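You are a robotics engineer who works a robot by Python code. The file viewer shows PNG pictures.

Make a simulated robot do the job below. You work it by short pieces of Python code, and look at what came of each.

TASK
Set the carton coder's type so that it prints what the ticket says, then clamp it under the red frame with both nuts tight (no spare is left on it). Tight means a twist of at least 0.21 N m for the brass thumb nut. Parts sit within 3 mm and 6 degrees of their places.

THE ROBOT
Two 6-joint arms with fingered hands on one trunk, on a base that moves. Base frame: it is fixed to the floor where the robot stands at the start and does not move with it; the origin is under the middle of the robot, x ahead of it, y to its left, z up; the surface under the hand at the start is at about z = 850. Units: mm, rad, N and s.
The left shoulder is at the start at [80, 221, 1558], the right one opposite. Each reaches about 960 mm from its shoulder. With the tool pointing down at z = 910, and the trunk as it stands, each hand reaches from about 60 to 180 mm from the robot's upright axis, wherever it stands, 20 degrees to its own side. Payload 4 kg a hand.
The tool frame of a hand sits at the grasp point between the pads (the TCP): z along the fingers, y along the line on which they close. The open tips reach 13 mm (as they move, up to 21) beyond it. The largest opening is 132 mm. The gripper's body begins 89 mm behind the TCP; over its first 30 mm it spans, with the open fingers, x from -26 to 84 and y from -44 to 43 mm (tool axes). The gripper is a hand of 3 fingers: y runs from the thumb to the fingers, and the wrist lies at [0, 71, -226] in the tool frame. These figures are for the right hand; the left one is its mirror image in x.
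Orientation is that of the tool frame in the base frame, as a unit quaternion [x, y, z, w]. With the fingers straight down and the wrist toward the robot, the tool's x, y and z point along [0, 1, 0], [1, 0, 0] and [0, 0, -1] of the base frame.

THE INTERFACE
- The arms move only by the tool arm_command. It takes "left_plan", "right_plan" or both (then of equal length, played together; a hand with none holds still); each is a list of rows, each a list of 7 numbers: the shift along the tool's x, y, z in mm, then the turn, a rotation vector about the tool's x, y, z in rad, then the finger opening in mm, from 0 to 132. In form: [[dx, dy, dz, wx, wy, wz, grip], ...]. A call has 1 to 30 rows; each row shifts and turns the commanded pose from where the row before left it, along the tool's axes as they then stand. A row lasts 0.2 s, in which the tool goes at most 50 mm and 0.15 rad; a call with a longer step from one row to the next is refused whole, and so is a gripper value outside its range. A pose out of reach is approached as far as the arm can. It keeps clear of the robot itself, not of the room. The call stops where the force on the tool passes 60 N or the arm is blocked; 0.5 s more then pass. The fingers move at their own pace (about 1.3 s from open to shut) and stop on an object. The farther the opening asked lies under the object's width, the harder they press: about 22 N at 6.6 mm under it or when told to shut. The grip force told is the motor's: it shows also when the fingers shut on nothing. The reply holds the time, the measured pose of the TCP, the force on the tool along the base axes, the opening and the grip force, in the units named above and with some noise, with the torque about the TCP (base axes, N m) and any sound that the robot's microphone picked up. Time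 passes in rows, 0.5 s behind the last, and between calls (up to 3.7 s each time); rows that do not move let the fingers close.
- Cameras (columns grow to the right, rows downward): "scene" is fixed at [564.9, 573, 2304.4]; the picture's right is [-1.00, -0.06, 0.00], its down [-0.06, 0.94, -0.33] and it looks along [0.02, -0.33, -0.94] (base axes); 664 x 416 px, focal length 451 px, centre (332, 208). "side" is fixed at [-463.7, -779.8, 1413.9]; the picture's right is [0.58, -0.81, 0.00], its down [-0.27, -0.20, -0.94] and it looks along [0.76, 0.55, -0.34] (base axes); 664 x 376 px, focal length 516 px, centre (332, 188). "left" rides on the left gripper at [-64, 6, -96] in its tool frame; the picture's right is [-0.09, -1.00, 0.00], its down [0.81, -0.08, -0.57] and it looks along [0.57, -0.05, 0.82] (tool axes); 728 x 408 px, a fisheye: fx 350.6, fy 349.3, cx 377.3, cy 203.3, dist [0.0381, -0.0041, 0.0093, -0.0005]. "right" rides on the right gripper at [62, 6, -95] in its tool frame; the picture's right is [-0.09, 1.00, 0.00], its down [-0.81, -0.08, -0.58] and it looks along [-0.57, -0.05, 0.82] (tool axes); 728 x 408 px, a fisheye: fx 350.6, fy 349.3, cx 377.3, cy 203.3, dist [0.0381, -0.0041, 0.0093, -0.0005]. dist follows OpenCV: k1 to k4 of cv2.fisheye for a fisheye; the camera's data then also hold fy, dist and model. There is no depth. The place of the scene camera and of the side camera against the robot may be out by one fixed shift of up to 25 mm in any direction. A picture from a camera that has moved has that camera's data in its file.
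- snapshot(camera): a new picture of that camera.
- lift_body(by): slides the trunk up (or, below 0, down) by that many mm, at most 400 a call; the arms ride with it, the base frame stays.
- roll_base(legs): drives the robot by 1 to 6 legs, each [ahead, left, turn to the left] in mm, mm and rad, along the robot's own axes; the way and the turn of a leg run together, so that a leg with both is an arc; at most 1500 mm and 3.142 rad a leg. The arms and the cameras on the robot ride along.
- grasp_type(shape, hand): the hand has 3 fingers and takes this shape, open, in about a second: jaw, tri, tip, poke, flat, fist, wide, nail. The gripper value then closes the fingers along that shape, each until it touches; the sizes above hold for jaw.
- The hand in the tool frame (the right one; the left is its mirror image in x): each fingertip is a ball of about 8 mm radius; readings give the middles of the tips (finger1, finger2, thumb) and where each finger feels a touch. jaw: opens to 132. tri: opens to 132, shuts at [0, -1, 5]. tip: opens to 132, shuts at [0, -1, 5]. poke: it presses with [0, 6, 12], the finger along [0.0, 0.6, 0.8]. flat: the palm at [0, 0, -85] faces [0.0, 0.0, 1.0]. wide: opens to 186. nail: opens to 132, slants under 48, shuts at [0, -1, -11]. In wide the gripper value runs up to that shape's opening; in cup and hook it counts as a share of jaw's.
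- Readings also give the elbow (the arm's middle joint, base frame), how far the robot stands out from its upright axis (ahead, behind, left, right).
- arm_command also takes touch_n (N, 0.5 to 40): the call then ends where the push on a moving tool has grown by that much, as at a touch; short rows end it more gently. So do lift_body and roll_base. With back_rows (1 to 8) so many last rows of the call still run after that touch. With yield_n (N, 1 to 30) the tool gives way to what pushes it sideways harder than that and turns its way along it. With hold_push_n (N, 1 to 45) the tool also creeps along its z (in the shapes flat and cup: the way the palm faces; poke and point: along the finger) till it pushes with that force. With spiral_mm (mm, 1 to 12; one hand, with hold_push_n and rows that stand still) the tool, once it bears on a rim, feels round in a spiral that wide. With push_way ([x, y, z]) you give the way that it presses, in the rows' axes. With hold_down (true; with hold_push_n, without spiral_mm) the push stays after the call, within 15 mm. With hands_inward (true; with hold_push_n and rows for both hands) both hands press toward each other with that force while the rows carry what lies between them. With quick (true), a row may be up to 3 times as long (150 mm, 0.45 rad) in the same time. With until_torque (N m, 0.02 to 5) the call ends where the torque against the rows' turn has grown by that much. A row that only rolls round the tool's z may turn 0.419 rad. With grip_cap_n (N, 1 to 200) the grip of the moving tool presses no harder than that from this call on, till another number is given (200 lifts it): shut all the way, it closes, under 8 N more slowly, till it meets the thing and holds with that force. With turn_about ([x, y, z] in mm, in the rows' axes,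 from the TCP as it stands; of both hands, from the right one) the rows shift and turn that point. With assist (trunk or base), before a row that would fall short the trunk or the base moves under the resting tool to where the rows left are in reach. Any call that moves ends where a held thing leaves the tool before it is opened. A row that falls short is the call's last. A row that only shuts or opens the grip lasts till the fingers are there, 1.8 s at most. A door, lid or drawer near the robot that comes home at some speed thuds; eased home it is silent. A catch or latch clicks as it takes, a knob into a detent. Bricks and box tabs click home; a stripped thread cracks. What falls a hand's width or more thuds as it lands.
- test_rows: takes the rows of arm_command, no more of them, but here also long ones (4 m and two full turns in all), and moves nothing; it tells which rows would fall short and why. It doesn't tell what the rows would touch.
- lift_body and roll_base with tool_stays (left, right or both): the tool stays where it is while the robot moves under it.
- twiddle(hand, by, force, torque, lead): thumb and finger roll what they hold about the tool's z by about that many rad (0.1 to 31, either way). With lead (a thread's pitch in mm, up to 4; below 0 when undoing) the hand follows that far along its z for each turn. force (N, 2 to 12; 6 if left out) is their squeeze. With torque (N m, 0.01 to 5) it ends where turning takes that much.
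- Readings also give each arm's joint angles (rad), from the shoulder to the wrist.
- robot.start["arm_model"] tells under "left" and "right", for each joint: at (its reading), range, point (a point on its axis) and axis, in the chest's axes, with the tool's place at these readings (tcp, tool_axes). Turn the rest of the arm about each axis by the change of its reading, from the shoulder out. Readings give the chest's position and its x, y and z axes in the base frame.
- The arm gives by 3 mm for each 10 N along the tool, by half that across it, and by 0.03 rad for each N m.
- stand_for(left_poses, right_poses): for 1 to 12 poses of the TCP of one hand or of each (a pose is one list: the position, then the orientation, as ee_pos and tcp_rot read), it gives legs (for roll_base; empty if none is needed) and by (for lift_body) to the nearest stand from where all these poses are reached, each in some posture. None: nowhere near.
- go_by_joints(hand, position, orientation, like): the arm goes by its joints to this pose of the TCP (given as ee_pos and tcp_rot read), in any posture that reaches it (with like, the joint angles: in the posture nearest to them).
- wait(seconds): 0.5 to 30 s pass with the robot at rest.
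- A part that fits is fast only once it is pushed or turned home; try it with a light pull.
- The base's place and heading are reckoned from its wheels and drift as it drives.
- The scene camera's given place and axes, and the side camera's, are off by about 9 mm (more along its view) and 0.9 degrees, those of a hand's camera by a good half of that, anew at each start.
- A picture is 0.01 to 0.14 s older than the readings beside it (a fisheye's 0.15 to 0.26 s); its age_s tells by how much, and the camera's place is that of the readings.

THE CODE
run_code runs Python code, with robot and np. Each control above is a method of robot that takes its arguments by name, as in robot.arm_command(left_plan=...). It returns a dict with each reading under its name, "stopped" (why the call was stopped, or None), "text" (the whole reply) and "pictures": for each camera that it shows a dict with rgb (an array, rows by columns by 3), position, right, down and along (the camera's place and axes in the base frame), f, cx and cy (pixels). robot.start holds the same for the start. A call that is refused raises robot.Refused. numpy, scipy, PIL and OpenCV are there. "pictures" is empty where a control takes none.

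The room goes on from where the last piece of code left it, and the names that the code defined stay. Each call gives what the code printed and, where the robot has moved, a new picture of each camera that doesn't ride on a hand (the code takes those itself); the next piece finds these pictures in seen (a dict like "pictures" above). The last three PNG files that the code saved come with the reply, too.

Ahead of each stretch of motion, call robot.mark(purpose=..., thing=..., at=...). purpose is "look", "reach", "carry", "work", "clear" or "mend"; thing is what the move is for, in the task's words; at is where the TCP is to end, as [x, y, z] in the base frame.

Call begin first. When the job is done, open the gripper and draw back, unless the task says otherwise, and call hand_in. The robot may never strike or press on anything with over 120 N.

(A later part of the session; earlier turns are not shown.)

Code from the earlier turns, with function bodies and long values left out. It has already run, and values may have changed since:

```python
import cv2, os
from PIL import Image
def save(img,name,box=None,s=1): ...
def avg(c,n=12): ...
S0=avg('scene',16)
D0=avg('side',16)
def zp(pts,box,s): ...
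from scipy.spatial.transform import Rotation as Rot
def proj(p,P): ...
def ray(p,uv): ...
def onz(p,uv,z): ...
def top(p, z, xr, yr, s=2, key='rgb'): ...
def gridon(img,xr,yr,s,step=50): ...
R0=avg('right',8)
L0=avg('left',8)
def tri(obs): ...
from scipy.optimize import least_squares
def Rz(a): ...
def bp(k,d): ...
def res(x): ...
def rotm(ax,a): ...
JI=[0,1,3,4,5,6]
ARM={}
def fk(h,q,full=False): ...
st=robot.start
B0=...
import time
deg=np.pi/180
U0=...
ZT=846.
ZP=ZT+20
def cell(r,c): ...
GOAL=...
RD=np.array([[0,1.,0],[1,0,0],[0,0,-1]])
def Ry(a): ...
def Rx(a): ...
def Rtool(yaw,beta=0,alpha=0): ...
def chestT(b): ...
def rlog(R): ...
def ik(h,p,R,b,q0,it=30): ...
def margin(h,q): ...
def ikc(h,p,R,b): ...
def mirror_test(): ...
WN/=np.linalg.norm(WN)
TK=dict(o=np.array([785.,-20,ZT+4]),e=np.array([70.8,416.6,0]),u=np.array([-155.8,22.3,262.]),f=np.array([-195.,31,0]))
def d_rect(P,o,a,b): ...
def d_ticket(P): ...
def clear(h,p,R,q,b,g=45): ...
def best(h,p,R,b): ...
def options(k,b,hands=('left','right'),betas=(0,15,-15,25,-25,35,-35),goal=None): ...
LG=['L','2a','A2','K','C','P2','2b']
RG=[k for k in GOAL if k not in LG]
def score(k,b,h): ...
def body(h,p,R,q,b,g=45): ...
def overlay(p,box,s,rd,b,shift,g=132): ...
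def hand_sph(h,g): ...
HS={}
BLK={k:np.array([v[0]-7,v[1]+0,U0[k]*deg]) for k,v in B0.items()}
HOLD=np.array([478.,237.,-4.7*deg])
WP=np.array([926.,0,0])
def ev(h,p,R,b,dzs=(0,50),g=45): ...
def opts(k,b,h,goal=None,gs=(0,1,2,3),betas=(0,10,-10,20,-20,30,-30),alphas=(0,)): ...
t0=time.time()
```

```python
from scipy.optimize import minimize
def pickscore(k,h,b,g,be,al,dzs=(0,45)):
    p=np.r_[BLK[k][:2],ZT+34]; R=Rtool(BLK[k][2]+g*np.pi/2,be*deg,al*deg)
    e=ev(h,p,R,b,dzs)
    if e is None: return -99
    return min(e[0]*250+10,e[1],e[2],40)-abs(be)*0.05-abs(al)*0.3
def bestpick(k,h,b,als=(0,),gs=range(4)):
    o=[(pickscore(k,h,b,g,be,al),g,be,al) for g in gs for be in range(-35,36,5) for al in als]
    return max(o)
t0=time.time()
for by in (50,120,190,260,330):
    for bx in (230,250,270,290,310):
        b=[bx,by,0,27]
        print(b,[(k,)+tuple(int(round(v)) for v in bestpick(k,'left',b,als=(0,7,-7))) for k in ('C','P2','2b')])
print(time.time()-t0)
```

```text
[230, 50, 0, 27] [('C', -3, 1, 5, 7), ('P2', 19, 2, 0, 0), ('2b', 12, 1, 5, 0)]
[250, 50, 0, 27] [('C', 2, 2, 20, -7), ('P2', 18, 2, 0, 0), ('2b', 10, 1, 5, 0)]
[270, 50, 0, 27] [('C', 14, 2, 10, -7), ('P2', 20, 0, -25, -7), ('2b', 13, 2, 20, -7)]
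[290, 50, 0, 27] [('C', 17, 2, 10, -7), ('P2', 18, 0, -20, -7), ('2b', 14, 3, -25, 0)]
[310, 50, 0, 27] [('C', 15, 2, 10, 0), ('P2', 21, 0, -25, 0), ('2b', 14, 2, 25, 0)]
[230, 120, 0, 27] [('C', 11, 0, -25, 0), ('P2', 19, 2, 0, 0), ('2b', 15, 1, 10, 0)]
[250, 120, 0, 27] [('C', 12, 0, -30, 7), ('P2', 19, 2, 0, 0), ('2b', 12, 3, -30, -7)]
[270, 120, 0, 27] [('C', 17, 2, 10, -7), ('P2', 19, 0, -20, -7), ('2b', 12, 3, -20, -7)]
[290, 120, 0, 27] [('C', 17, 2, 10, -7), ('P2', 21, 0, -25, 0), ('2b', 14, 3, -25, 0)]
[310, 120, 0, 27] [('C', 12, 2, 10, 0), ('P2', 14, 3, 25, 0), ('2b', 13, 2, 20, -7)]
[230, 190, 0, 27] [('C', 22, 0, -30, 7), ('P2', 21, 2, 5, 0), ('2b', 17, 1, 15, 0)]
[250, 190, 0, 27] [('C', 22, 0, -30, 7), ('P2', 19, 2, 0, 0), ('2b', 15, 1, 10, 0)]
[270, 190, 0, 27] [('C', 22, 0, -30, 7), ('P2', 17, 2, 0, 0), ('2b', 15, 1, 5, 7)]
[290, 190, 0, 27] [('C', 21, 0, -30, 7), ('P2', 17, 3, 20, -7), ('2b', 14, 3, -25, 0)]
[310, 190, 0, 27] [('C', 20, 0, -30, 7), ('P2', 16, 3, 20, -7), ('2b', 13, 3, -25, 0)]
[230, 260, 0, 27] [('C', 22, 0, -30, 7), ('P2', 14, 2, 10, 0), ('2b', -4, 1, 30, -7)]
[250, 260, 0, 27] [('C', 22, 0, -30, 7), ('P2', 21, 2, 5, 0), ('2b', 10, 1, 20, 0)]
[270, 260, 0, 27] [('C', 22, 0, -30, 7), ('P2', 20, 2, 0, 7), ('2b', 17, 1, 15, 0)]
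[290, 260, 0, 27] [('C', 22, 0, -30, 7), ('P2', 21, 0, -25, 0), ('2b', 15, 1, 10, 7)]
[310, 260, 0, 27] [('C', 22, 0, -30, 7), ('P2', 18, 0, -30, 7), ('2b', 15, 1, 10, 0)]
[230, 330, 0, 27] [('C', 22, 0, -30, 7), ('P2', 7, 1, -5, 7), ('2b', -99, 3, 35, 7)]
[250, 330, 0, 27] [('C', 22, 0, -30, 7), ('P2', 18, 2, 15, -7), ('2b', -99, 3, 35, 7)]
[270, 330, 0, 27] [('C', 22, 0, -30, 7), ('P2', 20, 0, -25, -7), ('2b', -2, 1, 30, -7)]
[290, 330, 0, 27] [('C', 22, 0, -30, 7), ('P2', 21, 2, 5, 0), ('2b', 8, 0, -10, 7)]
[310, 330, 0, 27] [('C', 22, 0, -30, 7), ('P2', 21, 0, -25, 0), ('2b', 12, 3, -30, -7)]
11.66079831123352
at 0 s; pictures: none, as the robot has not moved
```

```python
ALT={'2a':[(1,5),(3,1)],'2b':[(1,5),(3,1)],'P1':[(2,3),(3,4)],'P2':[(2,3),(3,4)],'A1':[(2,6),(3,5)],'A2':[(2,6),(3,5)]}
def show(b,keys,hands=('left','right'),als=(0,),thr=10):
  for k in keys:
    for goal in ALT.get(k,[GOAL[k]]):
      for h in hands:
        o=opts(k,b,h,goal,betas=range(-35,36,5),alphas=als); seen_=set(); L=[]
        for x in o:
            if x[0]>=thr and (x[1],x[2]) not in seen_: seen_.add((x[1],x[2])); L.append(x)
        if L: print(k,goal,h[0],L)
b=[258,180,0,27]
show(b,list(GOAL))
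print(onz(S0,[[410,245],[512,270],[455,197],[470,296]],250).round(),onz(S0,[[410,245],[512,270],[455,197],[470,296]],150).round())
```

```text
L (1, 1) l [(30, 1, 0, 5, 0, 0.72, 0.72, 300, 38, 51)]
O (1, 2) l [(14, 1, 0, -35, 0, 0.09, 0.29, 297, 70, 80)]
O (1, 2) r [(30, 3, 2, 5, 0, 0.24, 0.61, 231, 90, 62), (30, 3, 0, 5, 0, 0.4, 0.61, 263, 163, 62), (29, 2, 0, 10, 0, 0.18, 0.53, 276, 91, 60)]
T (1, 3) l [(30, 2, 0, 0, 0, 0.37, 0.61, 251, 33, 62)]
T (1, 3) r [(30, 3, 0, 5, 0, 0.68, 0.64, 249, 74, 64), (30, 2, 0, 0, 0, 0.66, 0.66, 264, 42, 62)]
2a (1, 5) l [(30, 2, 0, 5, 0, 0.2, 0.53, 365, 132, 65), (17, 3, 0, 30, 0, 0.6, 0.1, 408, 157, 81)]
2a (1, 5) r [(10, 3, 0, -15, 0, 0.13, 0.63, 370, 121, 11)]
2a (3, 1) l [(30, 2, 0, 5, 0, 0.2, 0.32, 365, 132, 156), (28, 0, 0, -15, 0, 0.18, 0.17, 302, 68, 111)]
2a (3, 1) r [(28, 3, 0, -20, 0, 0.21, 0.6, 366, 111, 95), (28, 0, 0, 25, 0, 0.29, 0.26, 404, 132, 100)]
3 (1, 6) l [(14, 1, 0, 20, 0, 0.13, 0.25, 507, 236, 16)]
3 (1, 6) r [(30, 3, 0, 5, 0, 0.32, 0.49, 428, 191, 70)]
7 (1, 7) r [(20, 2, 0, -30, 0, 0.2, 0.72, 7, 151, 70)]
E (2, 1) r [(27, 2, 0, 30, 0, 0.23, 0.19, 88, 209, 105)]
X (2, 2) r [(21, 2, 2, -15, 0, 0.3, 0.56, 24, 22, 107), (11, 2, 0, 25, 0, 0.72, 0.23, 13, 15, 107), (11, 0, 2, 25, 0, 0.72, 0.17, 13, 15, 49)]
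P1 (2, 3) r [(30, 3, 0, 5, 0, 0.36, 0.47, 55, 100, 112), (30, 2, 0, -5, 0, 0.21, 0.56, 77, 104, 109)]
P1 (3, 4) r [(30, 3, 0, 0, 0, 0.32, 0.21, 46, 101, 158), (30, 2, 0, -5, 0, 0.21, 0.33, 77, 104, 162)]
M (2, 5) l [(30, 1, 0, 5, 0, 0.19, 0.54, 511, 215, 106), (10, 2, 0, 25, 0, 0.06, 0.19, 546, 219, 114)]
M (2, 5) r [(29, 0, 0, 10, 0, 0.18, 0.18, 453, 160, 54)]
A1 (2, 6) r [(28, 3, 0, -15, 0, 0.25, 0.47, 34, 115, 66), (15, 0, 0, 5, 0, 0.11, 0.16, 15, 128, 57)]
A1 (3, 5) r [(28, 3, 0, -15, 0, 0.25, 0.37, 34, 115, 116), (15, 0, 0, 5, 0, 0.11, 0.23, 15, 128, 109)]
Y (2, 7) r [(30, 2, 0, 5, 0, 0.91, 0.44, 155, 154, 118), (17, 3, 0, 35, 0, 0.1, 0.15, 173, 174, 135), (10, 0, 0, -10, 0, 0.06, 0.07, 113, 83, 63)]
2b (1, 5) l [(14, 1, 0, 10, 0, 0.27, 0.46, 15, 14, 53)]
2b (3, 1) l [(14, 1, 0, 10, 0, 0.27, 0.61, 15, 14, 142)]
4 (3, 2) l [(30, 1, 0, 5, 0, 0.45, 0.54, 394, 101, 149), (28, 0, 0, -20, 0, 0.49, 0.15, 402, 95, 118), (14, 2, 0, 35, 0, 0.09, 0.4, 436, 103, 158)]
4 (3, 2) r [(30, 2, 0, 5, 0, 0.45, 0.33, 374, 104, 158), (24, 0, 0, 0, 0, 0.15, 0.12, 385, 83, 103)]
P2 (2, 3) l [(19, 2, 0, 0, 0, 0.27, 0.57, 18, 22, 109)]
P2 (3, 4) l [(19, 2, 0, 0, 0, 0.27, 0.37, 18, 22, 163)]
A2 (2, 6) l [(30, 1, 0, 5, 0, 0.39, 0.53, 443, 163, 109)]
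A2 (2, 6) r [(30, 0, 0, 5, 0, 0.39, 0.16, 448, 160, 57), (29, 2, 0, 10, 0, 0.18, 0.37, 362, 97, 116)]
A2 (3, 5) l [(30, 1, 0, 5, 0, 0.39, 0.47, 443, 163, 156)]
A2 (3, 5) r [(30, 0, 0, 5, 0, 0.39, 0.23, 448, 160, 109), (29, 2, 0, 10, 0, 0.18, 0.27, 362, 97, 165)]
K (3, 7) l [(30, 1, 0, 5, 0, 0.76, 0.44, 170, 42, 160), (27, 2, 0, 30, 0, 0.5, 0.31, 208, 45, 169)]
[[ 235.    9.  250.]
 [-235.   98.  250.]
 [  18. -246.  250.]
 [ -37.  229.  250.]] [[ 218.  -18.  150.]
 [-274.   74.  150.]
 [  -9. -286.  150.]
 [ -67.  213.  150.]]
at 0 s; pictures: none, as the robot has not moved
```

```python
for th in (0,-0.12,0.12):
  for bx in (260,275,290):
    for by in (160,190,220):
        b=[bx,by,th,27]
        o=opts('C',b,'left',gs=(0,2),betas=(5,10,15,-20,-25,-30,-35),alphas=(0,7,-7))
        o2=opts('2b',b,'left',gs=(1,3),betas=range(-30,25,5)); o3=opts('P2',b,'left',gs=(0,2),betas=range(-30,25,5))
        print(b,(o or [None])[0],(o2 or [[None]])[0][:4],(o3 or [[None]])[0][:4])
```

```text
[260, 160, 0, 27] (10, 2, 0, 15, 0, 0.09, 0.22, 20, 11, 167) (12, 1, 0, 5) (18, 2, 0, 0)
[260, 190, 0, 27] (9, 2, 0, 15, 0, 0.05, 0.28, 20, 11, 167) (14, 1, 0, 10) (19, 2, 0, 0)
[260, 220, 0, 27] (9, 2, 0, 15, -7, 0.23, 0.38, 21, 13, 162) (10, 1, 0, 10) (19, 2, 0, 0)
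[275, 160, 0, 27] (15, 2, 0, 10, -7, 0.26, 0.26, 19, 23, 162) (12, 1, 0, 5) (12, 2, 0, -5)
[275, 190, 0, 27] (15, 2, 0, 10, -7, 0.25, 0.33, 19, 23, 162) (12, 1, 0, 5) (15, 2, 0, 0)
[275, 220, 0, 27] (15, 2, 0, 10, -7, 0.23, 0.41, 19, 23, 162) (14, 1, 0, 10) (19, 2, 0, 0)
[290, 160, 0, 27] (15, 2, 0, 10, -7, 0.39, 0.24, 19, 19, 162) (10, 1, 0, 5) (12, 2, 0, -5)
[290, 190, 0, 27] (15, 2, 0, 10, -7, 0.38, 0.32, 19, 20, 162) (12, 1, 0, 5) (12, 2, 0, -5)
[290, 220, 0, 27] (15, 2, 0, 10, -7, 0.37, 0.4, 19, 21, 162) (12, 1, 0, 5) (13, 2, 0, 0)
[260, 160, -0.12, 27] (15, 2, 0, 10, -7, 0.36, 0.22, 19, 22, 162) (10, 1, 0, 0) (12, 2, 0, -5)
[260, 190, -0.12, 27] (15, 2, 0, 10, -7, 0.36, 0.29, 19, 22, 162) (12, 1, 0, 5) (16, 0, 0, -25)
[260, 220, -0.12, 27] (15, 2, 0, 10, -7, 0.34, 0.37, 19, 23, 162) (12, 1, 0, 5) (16, 0, 0, -25)
[275, 160, -0.12, 27] (10, 2, 0, 10, -7, 0.47, 0.21, 19, 14, 162) (10, 1, 0, 0) (12, 0, 0, -20)
[275, 190, -0.12, 27] (10, 2, 0, 10, -7, 0.47, 0.29, 19, 14, 162) (10, 1, 0, 5) (12, 0, 0, -20)
[275, 220, -0.12, 27] (14, 2, 0, 10, 0, 0.34, 0.15, 15, 20, 167) (12, 1, 0, 5) (12, 2, 0, -5)
[290, 160, -0.12, 27] (5, 2, 0, 5, -7, 0.45, 0.17, 8, 18, 162) (8, 1, 0, 0) (8, 0, 0, -20)
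[290, 190, -0.12, 27] (5, 2, 0, 5, -7, 0.45, 0.26, 8, 17, 162) (10, 1, 0, 0) (6, 0, 0, -20)
[290, 220, -0.12, 27] (7, 0, 0, -25, 0, 0.76, 0.08, 12, 9, 135) (11, 1, 0, 5) (9, 2, 0, -5)
[260, 160, 0.12, 27] None (7, 1, 0, 15) (18, 2, 0, 5)
[260, 190, 0.12, 27] (-6, 0, 0, -20, -7, 0.26, 0.04, 0, 13, 162) (6, 1, 0, 15) (21, 2, 0, 5)
[260, 220, 0.12, 27] (-3, 0, 0, -25, -7, 0.37, 0.1, 9, 3, 163) (0, 1, 0, 20) (11, 2, 0, 10)
[275, 160, 0.12, 27] (9, 2, 0, 15, -7, 0.12, 0.28, 21, 13, 162) (14, 1, 0, 10) (19, 2, 0, 0)
[275, 190, 0.12, 27] (9, 2, 0, 15, -7, 0.09, 0.36, 21, 13, 162) (7, 1, 0, 10) (18, 2, 0, 0)
[275, 220, 0.12, 27] (2, 2, 0, 15, -7, 0.04, 0.42, 21, 13, 162) (7, 1, 0, 15) (20, 2, 0, 5)
[290, 160, 0.12, 27] (15, 2, 0, 10, -7, 0.11, 0.3, 19, 23, 162) (12, 1, 0, 5) (17, 2, 0, 0)
[290, 190, 0.12, 27] (13, 2, 0, 10, -7, 0.09, 0.37, 19, 23, 162) (14, 1, 0, 10) (19, 2, 0, 0)
[290, 220, 0.12, 27] (9, 2, 0, 15, -7, 0.25, 0.4, 21, 13, 162) (7, 1, 0, 15) (19, 2, 0, 0)
at 0 s; pictures: none, as the robot has not moved
```

```python
def d_col(P,b):
    Q=(P-np.array([b[0],b[1],0]))@Rz(b[2]); d=np.maximum(np.maximum(np.array([-165,-100])-Q[:,:2],Q[:,:2]-np.array([-30,100])),0)
    return np.linalg.norm(d,axis=1)
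def clear(h,p,R,q,b,g=45):
    P,r=body(h,p,R,q,b,g); return ((WP-P)@WN-r).min(),min((d_ticket(P)-r).min(),(d_col(P,b)-r).min()-10)
b=[272,195,0,27]
show(b,list(GOAL))
U0['M']=-115;U0['4']=-105
BLK['M'][2]=-115*deg;BLK['4'][2]=-105*deg
print('flipped'); show(b,['M','4'])
print('low trunk'); show([272,195,0,-80],['7','E','A1','Y','P1','O','T','4','3','M'],hands=('right',))
```

```text
L (1, 1) l [(30, 1, 0, 0, 0, 0.72, 0.69, 290, 29, 55), (11, 0, 0, -30, 0, 0.08, 0.09, 288, 33, 14)]
O (1, 2) r [(30, 3, 2, 5, 0, 0.28, 0.57, 230, 54, 62), (30, 3, 0, 0, 0, 0.29, 0.59, 255, 45, 57), (14, 2, 0, 30, 0, 0.42, 0.27, 259, 16, 60)]
T (1, 3) l [(30, 2, 0, 0, 0, 0.3, 0.62, 251, 34, 62)]
T (1, 3) r [(25, 3, 0, -10, 0, 0.46, 0.69, 229, 32, 26), (18, 2, 0, 5, 0, 0.66, 0.57, 261, 18, 62)]
2a (1, 5) l [(24, 2, 0, 10, 0, 0.15, 0.52, 359, 25, 65)]
2a (1, 5) r [(28, 3, 0, -10, 0, 0.25, 0.63, 375, 74, 29)]
2a (3, 1) l [(28, 0, 0, -15, 0, 0.17, 0.22, 303, 34, 103), (24, 2, 0, 10, 0, 0.15, 0.27, 359, 25, 40)]
2a (3, 1) r [(29, 3, 0, -10, 0, 0.25, 0.51, 375, 74, 109), (29, 0, 0, 10, 0, 0.2, 0.2, 371, 82, 100)]
7 (1, 7) r [(20, 2, 0, -25, 0, 0.15, 0.69, 7, 145, 70)]
E (2, 1) r [(27, 2, 0, 30, 0, 0.19, 0.17, 88, 143, 76)]
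X (2, 2) r [(17, 2, 2, -10, 0, 0.33, 0.55, 17, 28, 89)]
P1 (2, 3) r [(30, 3, 0, 5, 0, 0.33, 0.45, 55, 100, 111), (30, 2, 0, 0, 0, 0.21, 0.5, 76, 85, 89)]
P1 (3, 4) r [(30, 3, 0, 0, 0, 0.29, 0.16, 46, 101, 97), (30, 2, 0, 0, 0, 0.21, 0.29, 76, 85, 44)]
M (2, 5) l [(28, 1, 0, 25, 0, 0.22, 0.36, 505, 31, 51)]
M (2, 5) r [(29, 0, 0, 10, 0, 0.29, 0.19, 455, 42, 54)]
A1 (2, 6) r [(28, 3, 0, -15, 0, 0.32, 0.47, 34, 106, 66), (12, 0, 0, 10, 0, 0.13, 0.21, 13, 111, 56)]
A1 (3, 5) r [(28, 3, 0, -15, 0, 0.32, 0.36, 34, 106, 100), (12, 0, 0, 10, 0, 0.13, 0.3, 13, 111, 98)]
Y (2, 7) r [(30, 2, 0, 5, 0, 0.88, 0.41, 155, 91, 56), (12, 0, 0, -10, 0, 0.08, 0.07, 112, 74, 63)]
2b (1, 5) l [(12, 1, 0, 5, 0, 0.16, 0.6, 12, 30, 60)]
2b (1, 5) r [(12, 2, 0, 30, 0, 0.12, 0.26, 15, 21, 53)]
2b (3, 1) l [(12, 1, 0, 5, 0, 0.16, 0.5, 12, 30, 106)]
4 (3, 2) l [(30, 1, 0, 5, 0, 0.42, 0.55, 394, 38, 110), (29, 0, 0, -10, 0, 0.54, 0.15, 382, 52, 105), (14, 2, 0, 30, 0, 0.09, 0.31, 436, 18, 51)]
4 (3, 2) r [(30, 0, 0, 5, 0, 0.17, 0.19, 367, 65, 102)]
P2 (2, 3) l [(17, 2, 0, 0, 0, 0.36, 0.54, 18, 16, 92)]
P2 (3, 4) l [(17, 2, 0, 0, 0, 0.36, 0.28, 18, 16, 44)]
A2 (2, 6) l [(30, 1, 0, 5, 0, 0.32, 0.52, 441, 82, 86)]
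A2 (2, 6) r [(30, 2, 0, 5, 0, 0.25, 0.41, 369, 83, 71), (30, 0, 0, 5, 0, 0.37, 0.17, 448, 34, 57)]
A2 (3, 5) l [(30, 1, 0, 5, 0, 0.32, 0.46, 441, 82, 103)]
A2 (3, 5) r [(30, 2, 0, 5, 0, 0.25, 0.3, 369, 83, 48), (30, 0, 0, 5, 0, 0.37, 0.24, 448, 34, 91)]
C (3, 6) l [(10, 2, 0, 15, 0, 0.22, 0.29, 20, 11, 75)]
K (3, 7) l [(30, 1, 0, 5, 0, 0.74, 0.41, 170, 42, 74), (13, 2, 0, 20, 0, 0.74, 0.19, 208, 15, 97)]
flipped
M (2, 5) l [(30, 2, 0, 5, 0, 0.4, 0.49, 463, 36, 101), (30, 1, 0, 0, 0, 0.25, 0.51, 441, 46, 96)]
M (2, 5) r [(30, 2, 0, 5, 0, 0.27, 0.42, 471, 80, 74)]
4 (3, 2) l [(30, 2, 0, 5, 0, 0.63, 0.27, 355, 60, 41), (30, 1, 0, 5, 0, 0.17, 0.55, 327, 63, 110)]
4 (3, 2) r [(30, 3, 0, 0, 0, 0.28, 0.29, 394, 35, 99), (30, 2, 0, 5, 0, 0.17, 0.27, 367, 65, 41)]
low trunk
7 (1, 7) r [(21, 2, 0, -15, 0, 0.66, 0.51, 7, 91, 70)]
E (2, 1) r [(30, 2, 0, 5, 0, 0.37, 0.26, 62, 161, 90)]
A1 (2, 6) r [(28, 3, 0, -15, 0, 0.38, 0.29, 33, 72, 63)]
A1 (3, 5) r [(28, 3, 0, -15, 0, 0.38, 0.19, 33, 72, 100)]
Y (2, 7) r [(30, 2, 0, 5, 0, 0.62, 0.18, 155, 88, 57)]
P1 (2, 3) r [(30, 2, 0, -5, 0, 0.16, 0.31, 77, 96, 89), (28, 3, 0, 15, 0, 0.18, 0.18, 75, 97, 96)]
P1 (3, 4) r [(30, 2, 0, -5, 0, 0.16, 0.21, 77, 96, 42), (23, 3, 0, 20, 0, 0.24, 0.13, 85, 96, 28)]
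O (1, 2) r [(21, 3, 2, 0, 0, 0.1, 0.28, 244, 32, 57), (21, 3, 0, 5, 0, 0.11, 0.26, 263, 21, 62), (10, 2, 0, 30, 0, 0.19, 0.06, 259, 12, 60)]
T (1, 3) r [(23, 3, 0, -10, 0, 0.22, 0.39, 229, 27, 23), (18, 2, 0, 5, 0, 0.34, 0.33, 261, 18, 62)]
4 (3, 2) r [(28, 3, 0, 0, 0, 0.14, 0.18, 394, 40, 99)]
M (2, 5) r [(14, 2, 0, 10, 0, 0.08, 0.12, 457, 45, 72)]
at 0 s; pictures: none, as the robot has not moved
```

```python
def sc(k,b):
    o=opts(k,b,'right',gs=(0,2) if k!='A1' else (0,1,2,3),betas=(0,10,-10,20,-20,30,-30))
    return o[0][:4] if o else (-99,)
for bx in (180,210,240):
  for by in (-40,20,80):
    for dz in (27,-50):
        b=[bx,by,0,dz]; print(b,{k:sc(k,b) for k in RG})
```

```text
[180, -40, 0, 27] {'O': (30, 2, 0, 0), 'T': (30, 2, 0, 0), '3': (28, 2, 0, -20), '7': (10, 2, 0, -30), 'E': (30, 2, 0, 0), 'X': (-99,), 'P1': (30, 2, 0, 0), 'M': (28, 0, 0, 20), 'A1': (-99,), 'Y': (28, 2, 0, -20), '4': (30, 0, 0, 0)}
[180, -40, 0, -50] {'O': (30, 2, 0, 0), 'T': (30, 2, 0, 0), '3': (30, 2, 0, 0), '7': (21, 2, 0, -20), 'E': (30, 2, 0, 0), 'X': (21, 2, 0, 30), 'P1': (30, 2, 0, 0), 'M': (29, 0, 0, 10), 'A1': (28, 3, 0, -20), 'Y': (29, 2, 0, -10), '4': (29, 0, 0, 10)}
[180, 20, 0, 27] {'O': (30, 2, 0, 0), 'T': (30, 2, 0, 0), '3': (15, 2, 0, -10), '7': (-99,), 'E': (29, 2, 0, 10), 'X': (2, 2, 0, 30), 'P1': (29, 2, 0, 10), 'M': (30, 0, 0, 0), 'A1': (4, 0, 0, 10), 'Y': (29, 2, 0, -10), '4': (30, 0, 0, 0)}
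[180, 20, 0, -50] {'O': (30, 2, 0, 0), 'T': (30, 2, 0, 0), '3': (5, 0, 0, 0), '7': (21, 2, 0, -20), 'E': (30, 2, 0, 0), 'X': (21, 2, 0, 30), 'P1': (29, 2, 0, 10), 'M': (28, 0, 0, 20), 'A1': (28, 3, 0, -20), 'Y': (30, 2, 0, 0), '4': (28, 0, 0, 20)}
[180, 80, 0, 27] {'O': (30, 2, 0, 0), 'T': (30, 2, 0, 0), '3': (6, 0, 0, 0), '7': (-99,), 'E': (28, 2, 0, 20), 'X': (21, 2, 0, 30), 'P1': (28, 2, 0, 20), 'M': (30, 0, 0, 0), 'A1': (17, 0, 0, 0), 'Y': (30, 2, 0, 0), '4': (29, 0, 0, 10)}
[180, 80, 0, -50] {'O': (29, 2, 0, 10), 'T': (30, 2, 0, 0), '3': (1, 0, 0, 10), '7': (21, 2, 0, -20), 'E': (30, 2, 0, 0), 'X': (21, 2, 0, 30), 'P1': (24, 2, 0, -30), 'M': (9, 0, 0, 10), 'A1': (28, 3, 0, -20), 'Y': (30, 2, 0, 0), '4': (27, 0, 0, 30)}
[210, -40, 0, 27] {'O': (30, 2, 0, 0), 'T': (30, 2, 0, 0), '3': (29, 2, 0, -10), '7': (21, 2, 0, -20), 'E': (30, 2, 0, 0), 'X': (21, 0, 2, 30), 'P1': (30, 2, 0, 0), 'M': (29, 0, 0, 10), 'A1': (-5, 3, 0, -20), 'Y': (28, 2, 0, -20), '4': (30, 0, 0, 0)}
[210, -40, 0, -50] {'O': (30, 2, 0, 0), 'T': (30, 2, 0, 0), '3': (30, 2, 0, 0), '7': (21, 2, 0, -20), 'E': (30, 2, 0, 0), 'X': (21, 2, 0, 30), 'P1': (30, 2, 0, 0), 'M': (29, 0, 0, 10), 'A1': (28, 3, 0, -20), 'Y': (30, 2, 0, 0), '4': (29, 0, 0, 10)}
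[210, 20, 0, 27] {'O': (30, 2, 0, 0), 'T': (30, 2, 0, 0), '3': (21, 2, 0, -20), '7': (20, 2, 0, -20), 'E': (30, 2, 0, 0), 'X': (21, 2, 0, 30), 'P1': (29, 2, 0, 10), 'M': (29, 0, 0, 10), 'A1': (28, 3, 0, -20), 'Y': (30, 2, 0, 0), '4': (30, 0, 0, 0)}
[210, 20, 0, -50] {'O': (30, 2, 0, 0), 'T': (30, 2, 0, 0), '3': (8, 2, 0, -10), '7': (21, 2, 0, -20), 'E': (30, 2, 0, 0), 'X': (21, 2, 0, 30), 'P1': (29, 2, 0, 10), 'M': (29, 0, 0, 10), 'A1': (28, 3, 0, -20), 'Y': (30, 2, 0, 0), '4': (28, 0, 0, 20)}
[210, 80, 0, 27] {'O': (29, 2, 0, 10), 'T': (30, 2, 0, 0), '3': (5, 0, 0, 0), '7': (20, 2, 0, -30), 'E': (29, 2, 0, 10), 'X': (21, 2, 0, 30), 'P1': (28, 2, 0, 20), 'M': (30, 0, 0, 0), 'A1': (21, 3, 0, -20), 'Y': (30, 2, 0, 0), '4': (29, 0, 0, 10)}
[210, 80, 0, -50] {'O': (29, 2, 0, 10), 'T': (30, 2, 0, 0), '3': (1, 0, 0, 10), '7': (21, 2, 0, -20), 'E': (30, 2, 0, 0), 'X': (21, 0, 2, 30), 'P1': (24, 2, 0, -30), 'M': (-99,), 'A1': (28, 3, 0, -20), 'Y': (30, 2, 0, 0), '4': (28, 0, 0, 20)}
[240, -40, 0, 27] {'O': (30, 2, 0, 0), 'T': (30, 2, 0, 0), '3': (29, 2, 0, -10), '7': (21, 2, 0, -20), 'E': (30, 2, 0, 0), 'X': (21, 0, 2, 30), 'P1': (30, 2, 0, 0), 'M': (7, 0, 0, 10), 'A1': (28, 3, 0, -20), 'Y': (28, 2, 0, -20), '4': (30, 0, 0, 0)}
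[240, -40, 0, -50] {'O': (30, 2, 0, 0), 'T': (30, 2, 0, 0), '3': (30, 2, 0, 0), '7': (21, 2, 0, -20), 'E': (30, 2, 0, 0), 'X': (21, 2, 0, 30), 'P1': (30, 2, 0, 0), 'M': (30, 0, 0, 0), 'A1': (28, 3, 0, -20), 'Y': (30, 2, 0, 0), '4': (29, 0, 0, 10)}
[240, 20, 0, 27] {'O': (30, 2, 0, 0), 'T': (30, 2, 0, 0), '3': (28, 2, 0, -20), '7': (21, 2, 0, -20), 'E': (30, 2, 0, 0), 'X': (21, 2, 0, 30), 'P1': (29, 2, 0, 10), 'M': (30, 0, 0, 0), 'A1': (28, 3, 0, -20), 'Y': (30, 2, 0, 0), '4': (30, 0, 0, 0)}
[240, 20, 0, -50] {'O': (30, 2, 0, 0), 'T': (30, 2, 0, 0), '3': (-3, 2, 0, -10), '7': (21, 2, 0, -20), 'E': (30, 2, 0, 0), 'X': (21, 0, 2, 30), 'P1': (29, 2, 0, 10), 'M': (20, 0, 0, 0), 'A1': (28, 3, 0, -20), 'Y': (30, 2, 0, 0), '4': (29, 0, 0, 10)}
[240, 80, 0, 27] {'O': (29, 2, 0, 10), 'T': (30, 2, 0, 0), '3': (5, 0, 0, 0), '7': (21, 2, 0, -20), 'E': (29, 2, 0, 10), 'X': (21, 2, 0, 30), 'P1': (28, 2, 0, 20), 'M': (-47, 0, 0, -10), 'A1': (28, 3, 0, -20), 'Y': (30, 2, 0, 0), '4': (30, 0, 0, 0)}
[240, 80, 0, -50] {'O': (29, 2, 0, 10), 'T': (30, 2, 0, 0), '3': (0, 0, 0, 10), '7': (21, 2, 0, -20), 'E': (30, 2, 0, 0), 'X': (21, 0, 2, 30), 'P1': (26, 2, 0, -30), 'M': (-99,), 'A1': (28, 3, 0, -20), 'Y': (30, 2, 0, 0), '4': (28, 0, 0, 20)}
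at 0 s; pictures: none, as the robot has not moved
```

```python
from scipy.interpolate import BSpline
RD_={'r':st}
def rd(): return RD_['r']
def upd(r):
    RD_['r']={**RD_['r'],**r}; return r
def base():
    r=rd(); x,y,th=r['robot x, y, heading']; c=r['chest position']
    o=Rz(th)@np.array([4.7,0,0]); return [c[0]-o[0],c[1]-o[1],th,c[2]-1558.5]
def pose(h):
    r=rd(); return np.array(r[h+'_ee_pos'],float),Rot.from_quat(r[h+'_tcp_rot']).as_matrix()
def toV(p,R,yaw_near=0):
    # R = Rz(yaw) RD Ry(b) Rx(a)
    e=Rot.from_matrix(RD.T@R).as_euler('ZYX'); yaw=-e[0]
    yaw+=2*np.pi*np.round((yaw_near-yaw)/(2*np.pi)); return np.r_[p,yaw,e[1],e[2]]
def fromV(v): return np.array(v[:3],float),Rtool(v[3],v[4],v[5])
YAW={'left':0.,'right':0.}
def curV(h): 
    v=toV(*pose(h),YAW[h]); return v
def spline(ctrl,n=200):
    c=np.array(ctrl,float); k=min(3,len(c)-1); t=np.r_[np.zeros(k),np.linspace(0,1,len(c)-k+1),np.ones(k)]
    return BSpline(t,c,k)(np.linspace(0,1,n))
def timed(Vs,vmax=46,wmax=0.14,n=None,ease=(2,3),nmax=30):
    dp=np.linalg.norm(np.diff(Vs[:,:3],axis=0),axis=1); Rs=[Rtool(*v[3:]) for v in Vs]
    dw=np.array([np.linalg.norm(rlog(a.T@b_)) for a,b_ in zip(Rs[:-1],Rs[1:])])
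    s=np.r_[0,np.cumsum(np.maximum(np.maximum(dp/vmax,dw/wmax),1e-9))]
    def prof(n):
        w=np.ones(n)
        for i in range(min(ease[0],n)): w[i]=min(w[i],(i+1)/(ease[0]+1))
        for i in range(min(ease[1],n)): w[n-1-i]=min(w[n-1-i],(i+1)/(ease[1]+1))
        return w
    if n is None:
        n=1
        while prof(n).sum()<s[-1]: n+=1
    w=prof(n); u=np.cumsum(w)/w.sum()*s[-1]
    return np.array([np.interp(u,s,Vs[:,i]) for i in range(6)]).T
def torows(v0,path,grip):
    p,R=fromV(v0); rows=[]; grip=np.broadcast_to(grip,(len(path),))
    for v,g in zip(path,grip):
        p2,R2=fromV(v); rows.append([float(x) for x in np.r_[R.T@(p2-p),rlog(R.T@R2),g]]); p,R=p2,R2
    return rows
def follow(h,path,b,q0):
    qs=[];q=np.array(q0,float)
    for v in path:
        p,R=fromV(v); so=ikc(h,p,R,b)
        if not so: return None
        for s_ in so:
            for i in (4,6): s_[i]+=2*np.pi*np.round((q[i]-s_[i])/(2*np.pi))
        q=min(so,key=lambda s_:np.abs(s_-q).sum()); qs.append(q)
    return np.array(qs)
def other_body(h,b=None):
    o='left' if h=='right' else 'right'; r=rd(); return body(o,*pose(o),np.array(r[o+'_joint angles']),b or base(),45)
def check(h,path,b=None,q0=None,g=45,other=True,verbose=True):
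    b=b or base(); q0=rd()[h+'_joint angles'] if q0 is None else q0
    qs=follow(h,path,b,q0)
    if qs is None: print(h,'OUT OF REACH'); return None
    m=np.array([margin(h,q) for q in qs]); cl=[]; OB=other_body(h) if other else None
    for v,q in zip(path,qs):
        P,r=body(h,*fromV(v),q,b,g)
        cl.append([((WP-P)@WN-r).min(),(d_ticket(P)-r).min(),(d_col(P,b)-r).min(),(P[:,2]-r).min()-ZT,(np.linalg.norm(P[:,None]-OB[0][None],axis=2)-r[:,None]-OB[1][None]).min() if other else 999])
    cl=np.array(cl); dq=np.abs(np.diff(np.vstack([q0,qs]),axis=0)).max(0)
    if verbose: print(h,'rows',len(path),'joint margins',m.min(0).round(2),'max dq',dq[JI].round(2),'\n  clear wall/ticket/column/table/other',cl.min(0).round(),'at',cl.argmin(0),'q end',qs[-1].round(2))
    return qs,cl
VIEWS=[]
def look(c,n=3,tag=''):
    p=avg(c,n); p['cam']=c; p['tag']=tag; p['tcp']=pose(c); p['tips']=np.array(rd()[c+'_fingertips']); p['open']=rd()[c+'_gripper_width']; p['base']=base(); VIEWS.append(p); return p
def brief(r,hs=('left','right')):
    print('t',r.get('time_s'),'stopped',r['stopped'],'chest',r.get('chest position'),'base',r.get('robot x, y, heading'))
    for h in hs:
        v=curV(h); print(' ',h,v[:3].round(1),(v[3:]/deg).round(1),'F',r[h+'_contact_force'],'M',r[h+'_moment'],'w',r[h+'_gripper_width'],'gf',r[h+'_grasp_force'],'q',r[h+'_joint angles'])
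    ex={k:v for k,v in r.items() if k not in st and k!='pictures'}
    if ex: print('  ',ex)
for p,c in ((L0,'left'),(R0,'right')):
    p.update(cam=c,tag='start',tcp=pose(c),tips=np.array(st[c+'_fingertips']),open=132,base=base()); VIEWS.append(p)
vL=curV('left'); vR=curV('right'); print(vL,vR,base())
gL=np.array([335,322,965,-110*deg,0,0]); gR=np.array([300,-380,985,135*deg,0,0])
sL=spline([vL,vL+[-70,0,15,-25*deg,0,0],gL+[50,10,0,20*deg,0,0],gL]); sR=spline([vR,vR+[-70,-20,20,25*deg,0,0],gR+[60,10,0,-20*deg,0,0],gR])
n=max(len(timed(sL)),len(timed(sR))); pL=timed(sL,n=n); pR=timed(sR,n=n)
qL,_=check('left',pL); qR,_=check('right',pR)
print(robot.test_rows(left_plan=torows(vL,pL,46),right_plan=torows(vR,pR,46))['text'])
for h,g,q in (('left',gL,qL[-1]),('right',gR,qR[-1])):
    cl=[]
    for t in np.linspace(0,1,12):
        d=np.array([272*t,195*t,27]); P,r=body(h,fromV(g)[0]+d,fromV(g)[1],q,[d[0],d[1],0,27]); cl.append((d_ticket(P)-r).min())
    print(h,np.round(cl))
```

```text
[5.69800000e+02 3.99500000e+02 9.41300000e+02 0.00000000e+00
 0.00000000e+00 2.82885243e-03] [ 6.00800000e+02 -2.19900000e+02  9.41700000e+02 -1.00030209e-06
  1.41442621e-03  1.41442763e-03] [np.float64(9.399996867109905e-06), np.float64(-0.10939999373333459), 0.002, 0.0]
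left rows 20 joint margins [ 1.56  0.74  0.49  2.15 -0.07  0.98] max dq [0.01 0.08 0.14 0.07 0.07 0.13] 
  clear wall/ticket/column/table/other [273.  25.  25.  83. 335.] at [ 0  0 19  0 13] q end [ 0.15 -0.41  0.    2.07 -0.62 -1.34 -2.02]
right rows 20 joint margins [ 1.28  0.65  0.38  2.15 -0.17  0.1 ] max dq [0.09 0.08 0.15 0.11 0.12 0.21] 
  clear wall/ticket/column/table/other [196. 144. -37.  85. 339.] at [ 0  0 19  0 19] q end [ 0.58 -0.5   0.    2.19 -0.16 -1.01 -2.9 ]
left hand would fall short: row 2, 3, 4, 5, 6, 7, 8, 9, 11 (row 2: joint 5 at its end (1 is at the shoulder); short by 12.0 mm and 0.07 rad; another posture of the arm reaches the last pose; with assist the robot looks for a place from which the rows are in reach)
right hand would fall short: row 1, 2, 3, 4, 5, 6, 7, 8, 9, 10, 11, 12, 13, 14, 15, 16, 17 (row 1: joint 5 at its end (1 is at the shoulder); short by 7.0 mm and 0.035 rad; the last pose is in reach with the trunk moved by -150.0 mm; with assist the robot looks for a place from which the rows are in reach)
left fingertips at the last pose, as now bent (base frame): [[295.0, 256.0, 961.0], [318.0, 248.0, 961.0], [358.0, 392.0, 963.0]]
right fingertips at the last pose, as now bent (base frame): [[237.0, -337.0, 982.0], [254.0, -320.0, 982.0], [350.0, -434.0, 983.0]]
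left [287. 266. 245. 223. 202. 180. 159. 138. 116.  97.  82.  75.]
right [450. 420. 391. 362. 333. 304. 275. 247. 220. 193. 168. 144.]
at 0 s; pictures: scene, side
```

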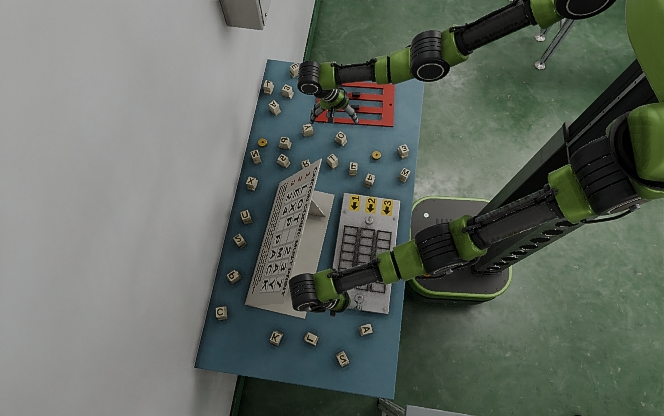

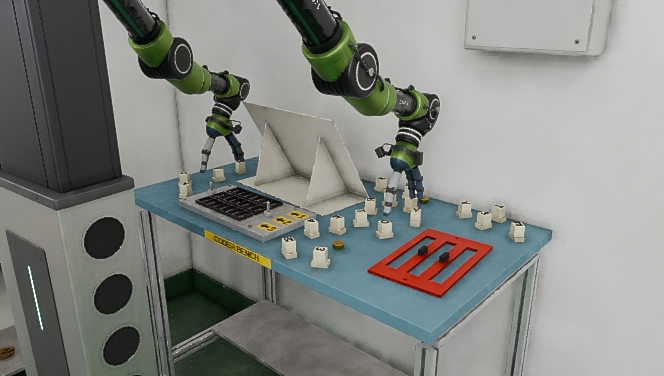

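```python
def ikc2(h,p,R,b):
    so=ikc(h,p,R,b); viol=0
    if not so:
        C,c=chestT(b); s=C@ARM[h]['pt'][1]+c; w=p+R@np.array([0,69.4,-226.]); d=w-s; D=np.linalg.norm(d); viol=D-717
        so=ikc(h,p-d/D*viol,R,b)
    return so,viol
def obst_blocks(skip=()):
    L=[]
    for k,v in BLK.items():
        if k not in skip: L.append([v[0],v[1],(ZP if k in PLACED else ZT)+22,20])
    for s_ in (-1,1):
        o=Rz(HOLD[2])@np.array([0,s_*130,0]); L.append([HOLD[0]+o[0],HOLD[1]+o[1],ZP+32,12])
    return np.array(L)
PLACED=set()
def plan(h,v0,v1,b=None,q0=None,nfree=2,pre=None,post=None,init=None,held=False,g=45,cw=30,ct=40,zmin=None,N=22,mj=0.18,other=True,skip=(),wt=1.0,nfev=25):
    b=b or base(); q0=np.array(rd()[h+'_joint angles'] if q0 is None else q0)
    head=[v0]+([v0+np.r_[pre,0,0,0]] if pre is not None else []); tail=([v1+np.r_[post,0,0,0]] if post is not None else [])+[v1]
    x0=np.array(init if init is not None else [head[-1]+(tail[0]-head[-1])*t for t in np.linspace(0,1,nfree+2)[1:-1]],float); nfree=len(x0)
    sc_=np.array([1,1,1,330,330,330.]); OB=other_body(h,b) if other else None; BO=obst_blocks(skip)
    nc=len(head)+nfree+len(tail); Bm=spline(np.eye(nc),N)
    def ctrl(x): return np.vstack([head,x.reshape(-1,6)/sc_,tail])
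    def terms(v,q):
        p,R=fromV(v); so,viol=ikc2(h,p,R,b)
        for s_ in so:
            for i in (4,6): s_[i]+=2*np.pi*np.round((q[i]-s_[i])/(2*np.pi))
        q2=min(so,key=lambda s_:np.abs(s_-q).sum()); m=margin(h,q2); m[2]=min(m[2],q2[3]-0.33)
        P,r=body(h,p,R,q2,b,g)
        if held: P=np.vstack([P,p+[0,0,-8],p+[0,0,-20]]); r=np.r_[r,18,18]
        lo=P[:,2]-r<ZP+90
        db=(np.linalg.norm(P[lo][:,None]-BO[None,:,:3],axis=2)-r[lo][:,None]-BO[None,:,3]).min() if lo.any() else 99
        c=np.array([((WP-P)@WN-r).min(),(d_ticket(P)-r).min(),(d_col(P,b)-r).min(),(np.linalg.norm(P[::2,None]-OB[0][None,::2],axis=2)-r[::2,None]-OB[1][None,::2]).min() if other else 999,db])
        return q2,np.r_[m*150,abs(q2[5])*100,c],viol
    want=np.r_[np.full(6,mj*150),20,cw,ct,25,70,18]
    _,t0_,_=terms(v0,q0); T=np.linspace(0,1,N)
    q=q0
    for v in Bm@ctrl((x0*sc_).ravel()): q,t1_,_=terms(v,q)
    t1_[:6]=np.maximum(t1_[:6],10)
    def f(x):
        C=ctrl(x); V=Bm@C; q=q0; r=[]
        for t,v in zip(T,V):
            q2,tt,viol=terms(v,q)
            w=np.minimum(want,np.minimum(t0_+t*150,t1_+(1-t)*150))
            r.append(np.r_[np.maximum(w-tt,0)*6,viol*6,np.maximum(np.abs(q2-q)[JI]-0.3,0)*200,(max(zmin-v[2],0)*3 if zmin and 0.2<t<0.8 else 0),v[4:]*(40 if held else 15)*wt]); q=q2
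        dV=np.diff(V,axis=0)*sc_*np.array([1,1,1,.6,1,1])
        return np.r_[np.concatenate(r),dV.ravel()*1.0,np.diff(dV,axis=0).ravel()*1.5]
    s=least_squares(f,(x0*sc_).ravel(),diff_step=None,x_scale=30,max_nfev=nfev,ftol=2e-3)
    return spline(ctrl(s.x))
t0=time.time()
gR=np.array([365,-400,985,80*deg,0,0]); gL=np.array([345,320,965,-110*deg,0,0])
sL=plan('left',vL,gL,g=100,zmin=945); sR=plan('right',vR,gR,g=100,zmin=945); print(time.time()-t0)
n=max(len(timed(sL)),len(timed(sR))); pL=timed(sL,n=n); pR=timed(sR,n=n)
qL,_=check('left',pL); qR,_=check('right',pR)
print(np.c_[pL[:,:3],pL[:,3:]/deg,pR[:,:3],pR[:,3:]/deg].round()[::2])
print(robot.test_rows(left_plan=torows(vL,pL,46),right_plan=torows(vR,pR,46))['text'])
```

```text
9.43059253692627
left rows 17 joint margins [1.52 0.77 0.51 2.2  0.02 0.98] max dq [0.05 0.11 0.14 0.07 0.07 0.14] 
  clear wall/ticket/column/table/other [270.  22.  28.  79. 335.] at [ 0  0 16  3 12] q end [ 0.13 -0.38  0.    2.06 -0.62 -1.35 -2.02]
right rows 17 joint margins [1.51 0.97 0.47 2.16 0.   1.16] max dq [0.04 0.11 0.19 0.07 0.05 0.16] 
  clear wall/ticket/column/table/other [174. 144.  70.  82. 350.] at [ 3  0 16  4  0] q end [ 0.36 -0.18  0.    1.95 -0.69 -1.61 -1.84]
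[[ 570.  403.  941.   -2.    0.   -1.  605. -225.  942.    2.    0.   -0.]
 [ 571.  419.  940.  -15.    0.   -4.  622. -249.  942.   13.    0.   -2.]
 [ 565.  430.  941.  -30.    1.   -6.  632. -279.  942.   25.    0.   -4.]
 [ 546.  430.  945.  -45.    1.   -8.  624. -308.  944.   38.    1.   -5.]
 [ 511.  415.  953.  -61.    1.   -7.  588. -337.  948.   50.    0.   -4.]
 [ 457.  382.  963.  -76.    0.   -4.  522. -361.  957.   62.    0.   -3.]
 [ 399.  346.  969.  -91.    0.   -1.  452. -378.  967.   70.    0.   -1.]
 [ 358.  325.  968. -104.    0.    0.  391. -393.  979.   77.    0.   -0.]
 [ 345.  320.  965. -110.    0.    0.  365. -400.  985.   80.    0.    0.]]
every row is in reach
left fingertips at the last pose, as now bent (base frame): [[306.0, 254.0, 961.0], [328.0, 245.0, 961.0], [368.0, 390.0, 963.0]]
right fingertips at the last pose, as now bent (base frame): [[364.0, -326.0, 982.0], [387.0, -330.0, 982.0], [349.0, -475.0, 983.0]]
at 0 s; pictures: scene, side
```

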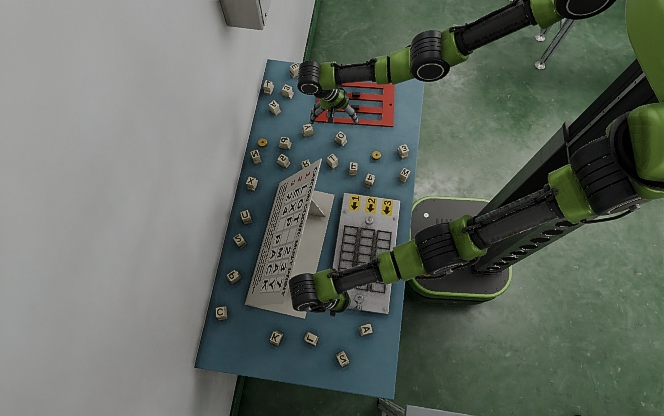

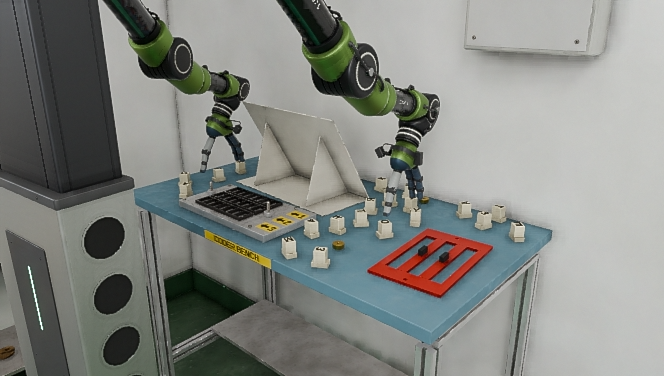

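```python
robot.mark(purpose='reach',thing='type block L',at=[345,320,965])
r=upd(robot.grasp_type(shape='tri',hand='left')); print(r['left_fingertips'],r['left_gripper_width'])
r=upd(robot.grasp_type(shape='tip',hand='right')); print(r['right_fingertips'],r['right_gripper_width'])
vL=curV('left'); vR=curV('right')
r=upd(robot.arm_command(left_plan=torows(vL,pL,46),right_plan=torows(vR,pR,46)))
YAW['left']=gL[3];YAW['right']=gR[3]
brief(r); print(r['left_fingertips'],r['right_fingertips'])
L1=look('left');R1=look('right')
for p in (L1,R1):
    t,R=p['tcp']; print(R.T@(p['position']-t),R.T@p['along'],R.T@p['right'])
for p in (L0,R0):
    t,R=p['tcp']; print(R.T@(p['position']-t),R.T@p['along'],R.T@p['right'])
save(L1['rgb'],'a.png',None,2);save(R1['rgb'],'b.png',None,2)
```

```text
[[-11.7, 73.5, 4.5], [11.9, 73.5, 5.5], [0.2, -74.5, 4.1]] 131.7
[[12.0, 74.2, 4.6], [-12.3, 73.2, 4.9], [0.2, -75.2, 3.8]] 131.8
t 5.7 stopped None chest [0.8, -0.5, 1558.6] base [0.3, -1.3, 0.002]
  left [342.9 320.4 965.4] [-1.099e+02 -1.000e-01  3.000e-01] F [0.3, -0.6, -0.3] M [0.06, 0.02, 0.03] w 46.1 gf 0.1 q [0.131, -0.38, 0.0, 2.046, -0.632, -1.342, -2.007]
  right [ 364.1 -401.4  986.2] [80.1 -0.3 -0.4] F [-0.1, -0.5, -0.4] M [0.0, 0.0, -0.02] w 45.6 gf 0.1 q [0.363, -0.176, 0.0, 1.944, -0.677, -1.599, -1.84]
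   {"left joints allow a turn about the tool's z of": [0.698, -0.873], "right joints allow a turn about the tool's z of": [0.524, -1.047]}
[[-12.2, 30.9, 5.7], [12.7, 30.9, 6.0], [0.6, -32.9, 5.2]] [[11.9, 31.0, 4.7], [-11.8, 30.7, 4.3], [-0.4, -32.4, 3.9]]
[-64.30327337   7.17962852 -95.07739988] [ 0.57318388 -0.05274032  0.81773149] [-0.09015429 -0.99590738 -0.0011216 ]
[ 62.20914621   6.45132285 -95.20137899] [-0.57157054 -0.05612118  0.8186875 ] [-0.09186555  0.99578145  0.00417032]
[-63.8          3.92728218 -96.41149545] [ 0.5729     -0.05348663  0.81785458] [-9.36000000e-02 -9.95602240e-01  6.16410523e-04]
[ 61.73275776   4.66724224 -93.81947276] [-0.57515521 -0.05294479  0.81636301] [-0.09319962  0.99569962 -0.00104017]
at 6 s; pictures: scene, side, a.png, b.png
```

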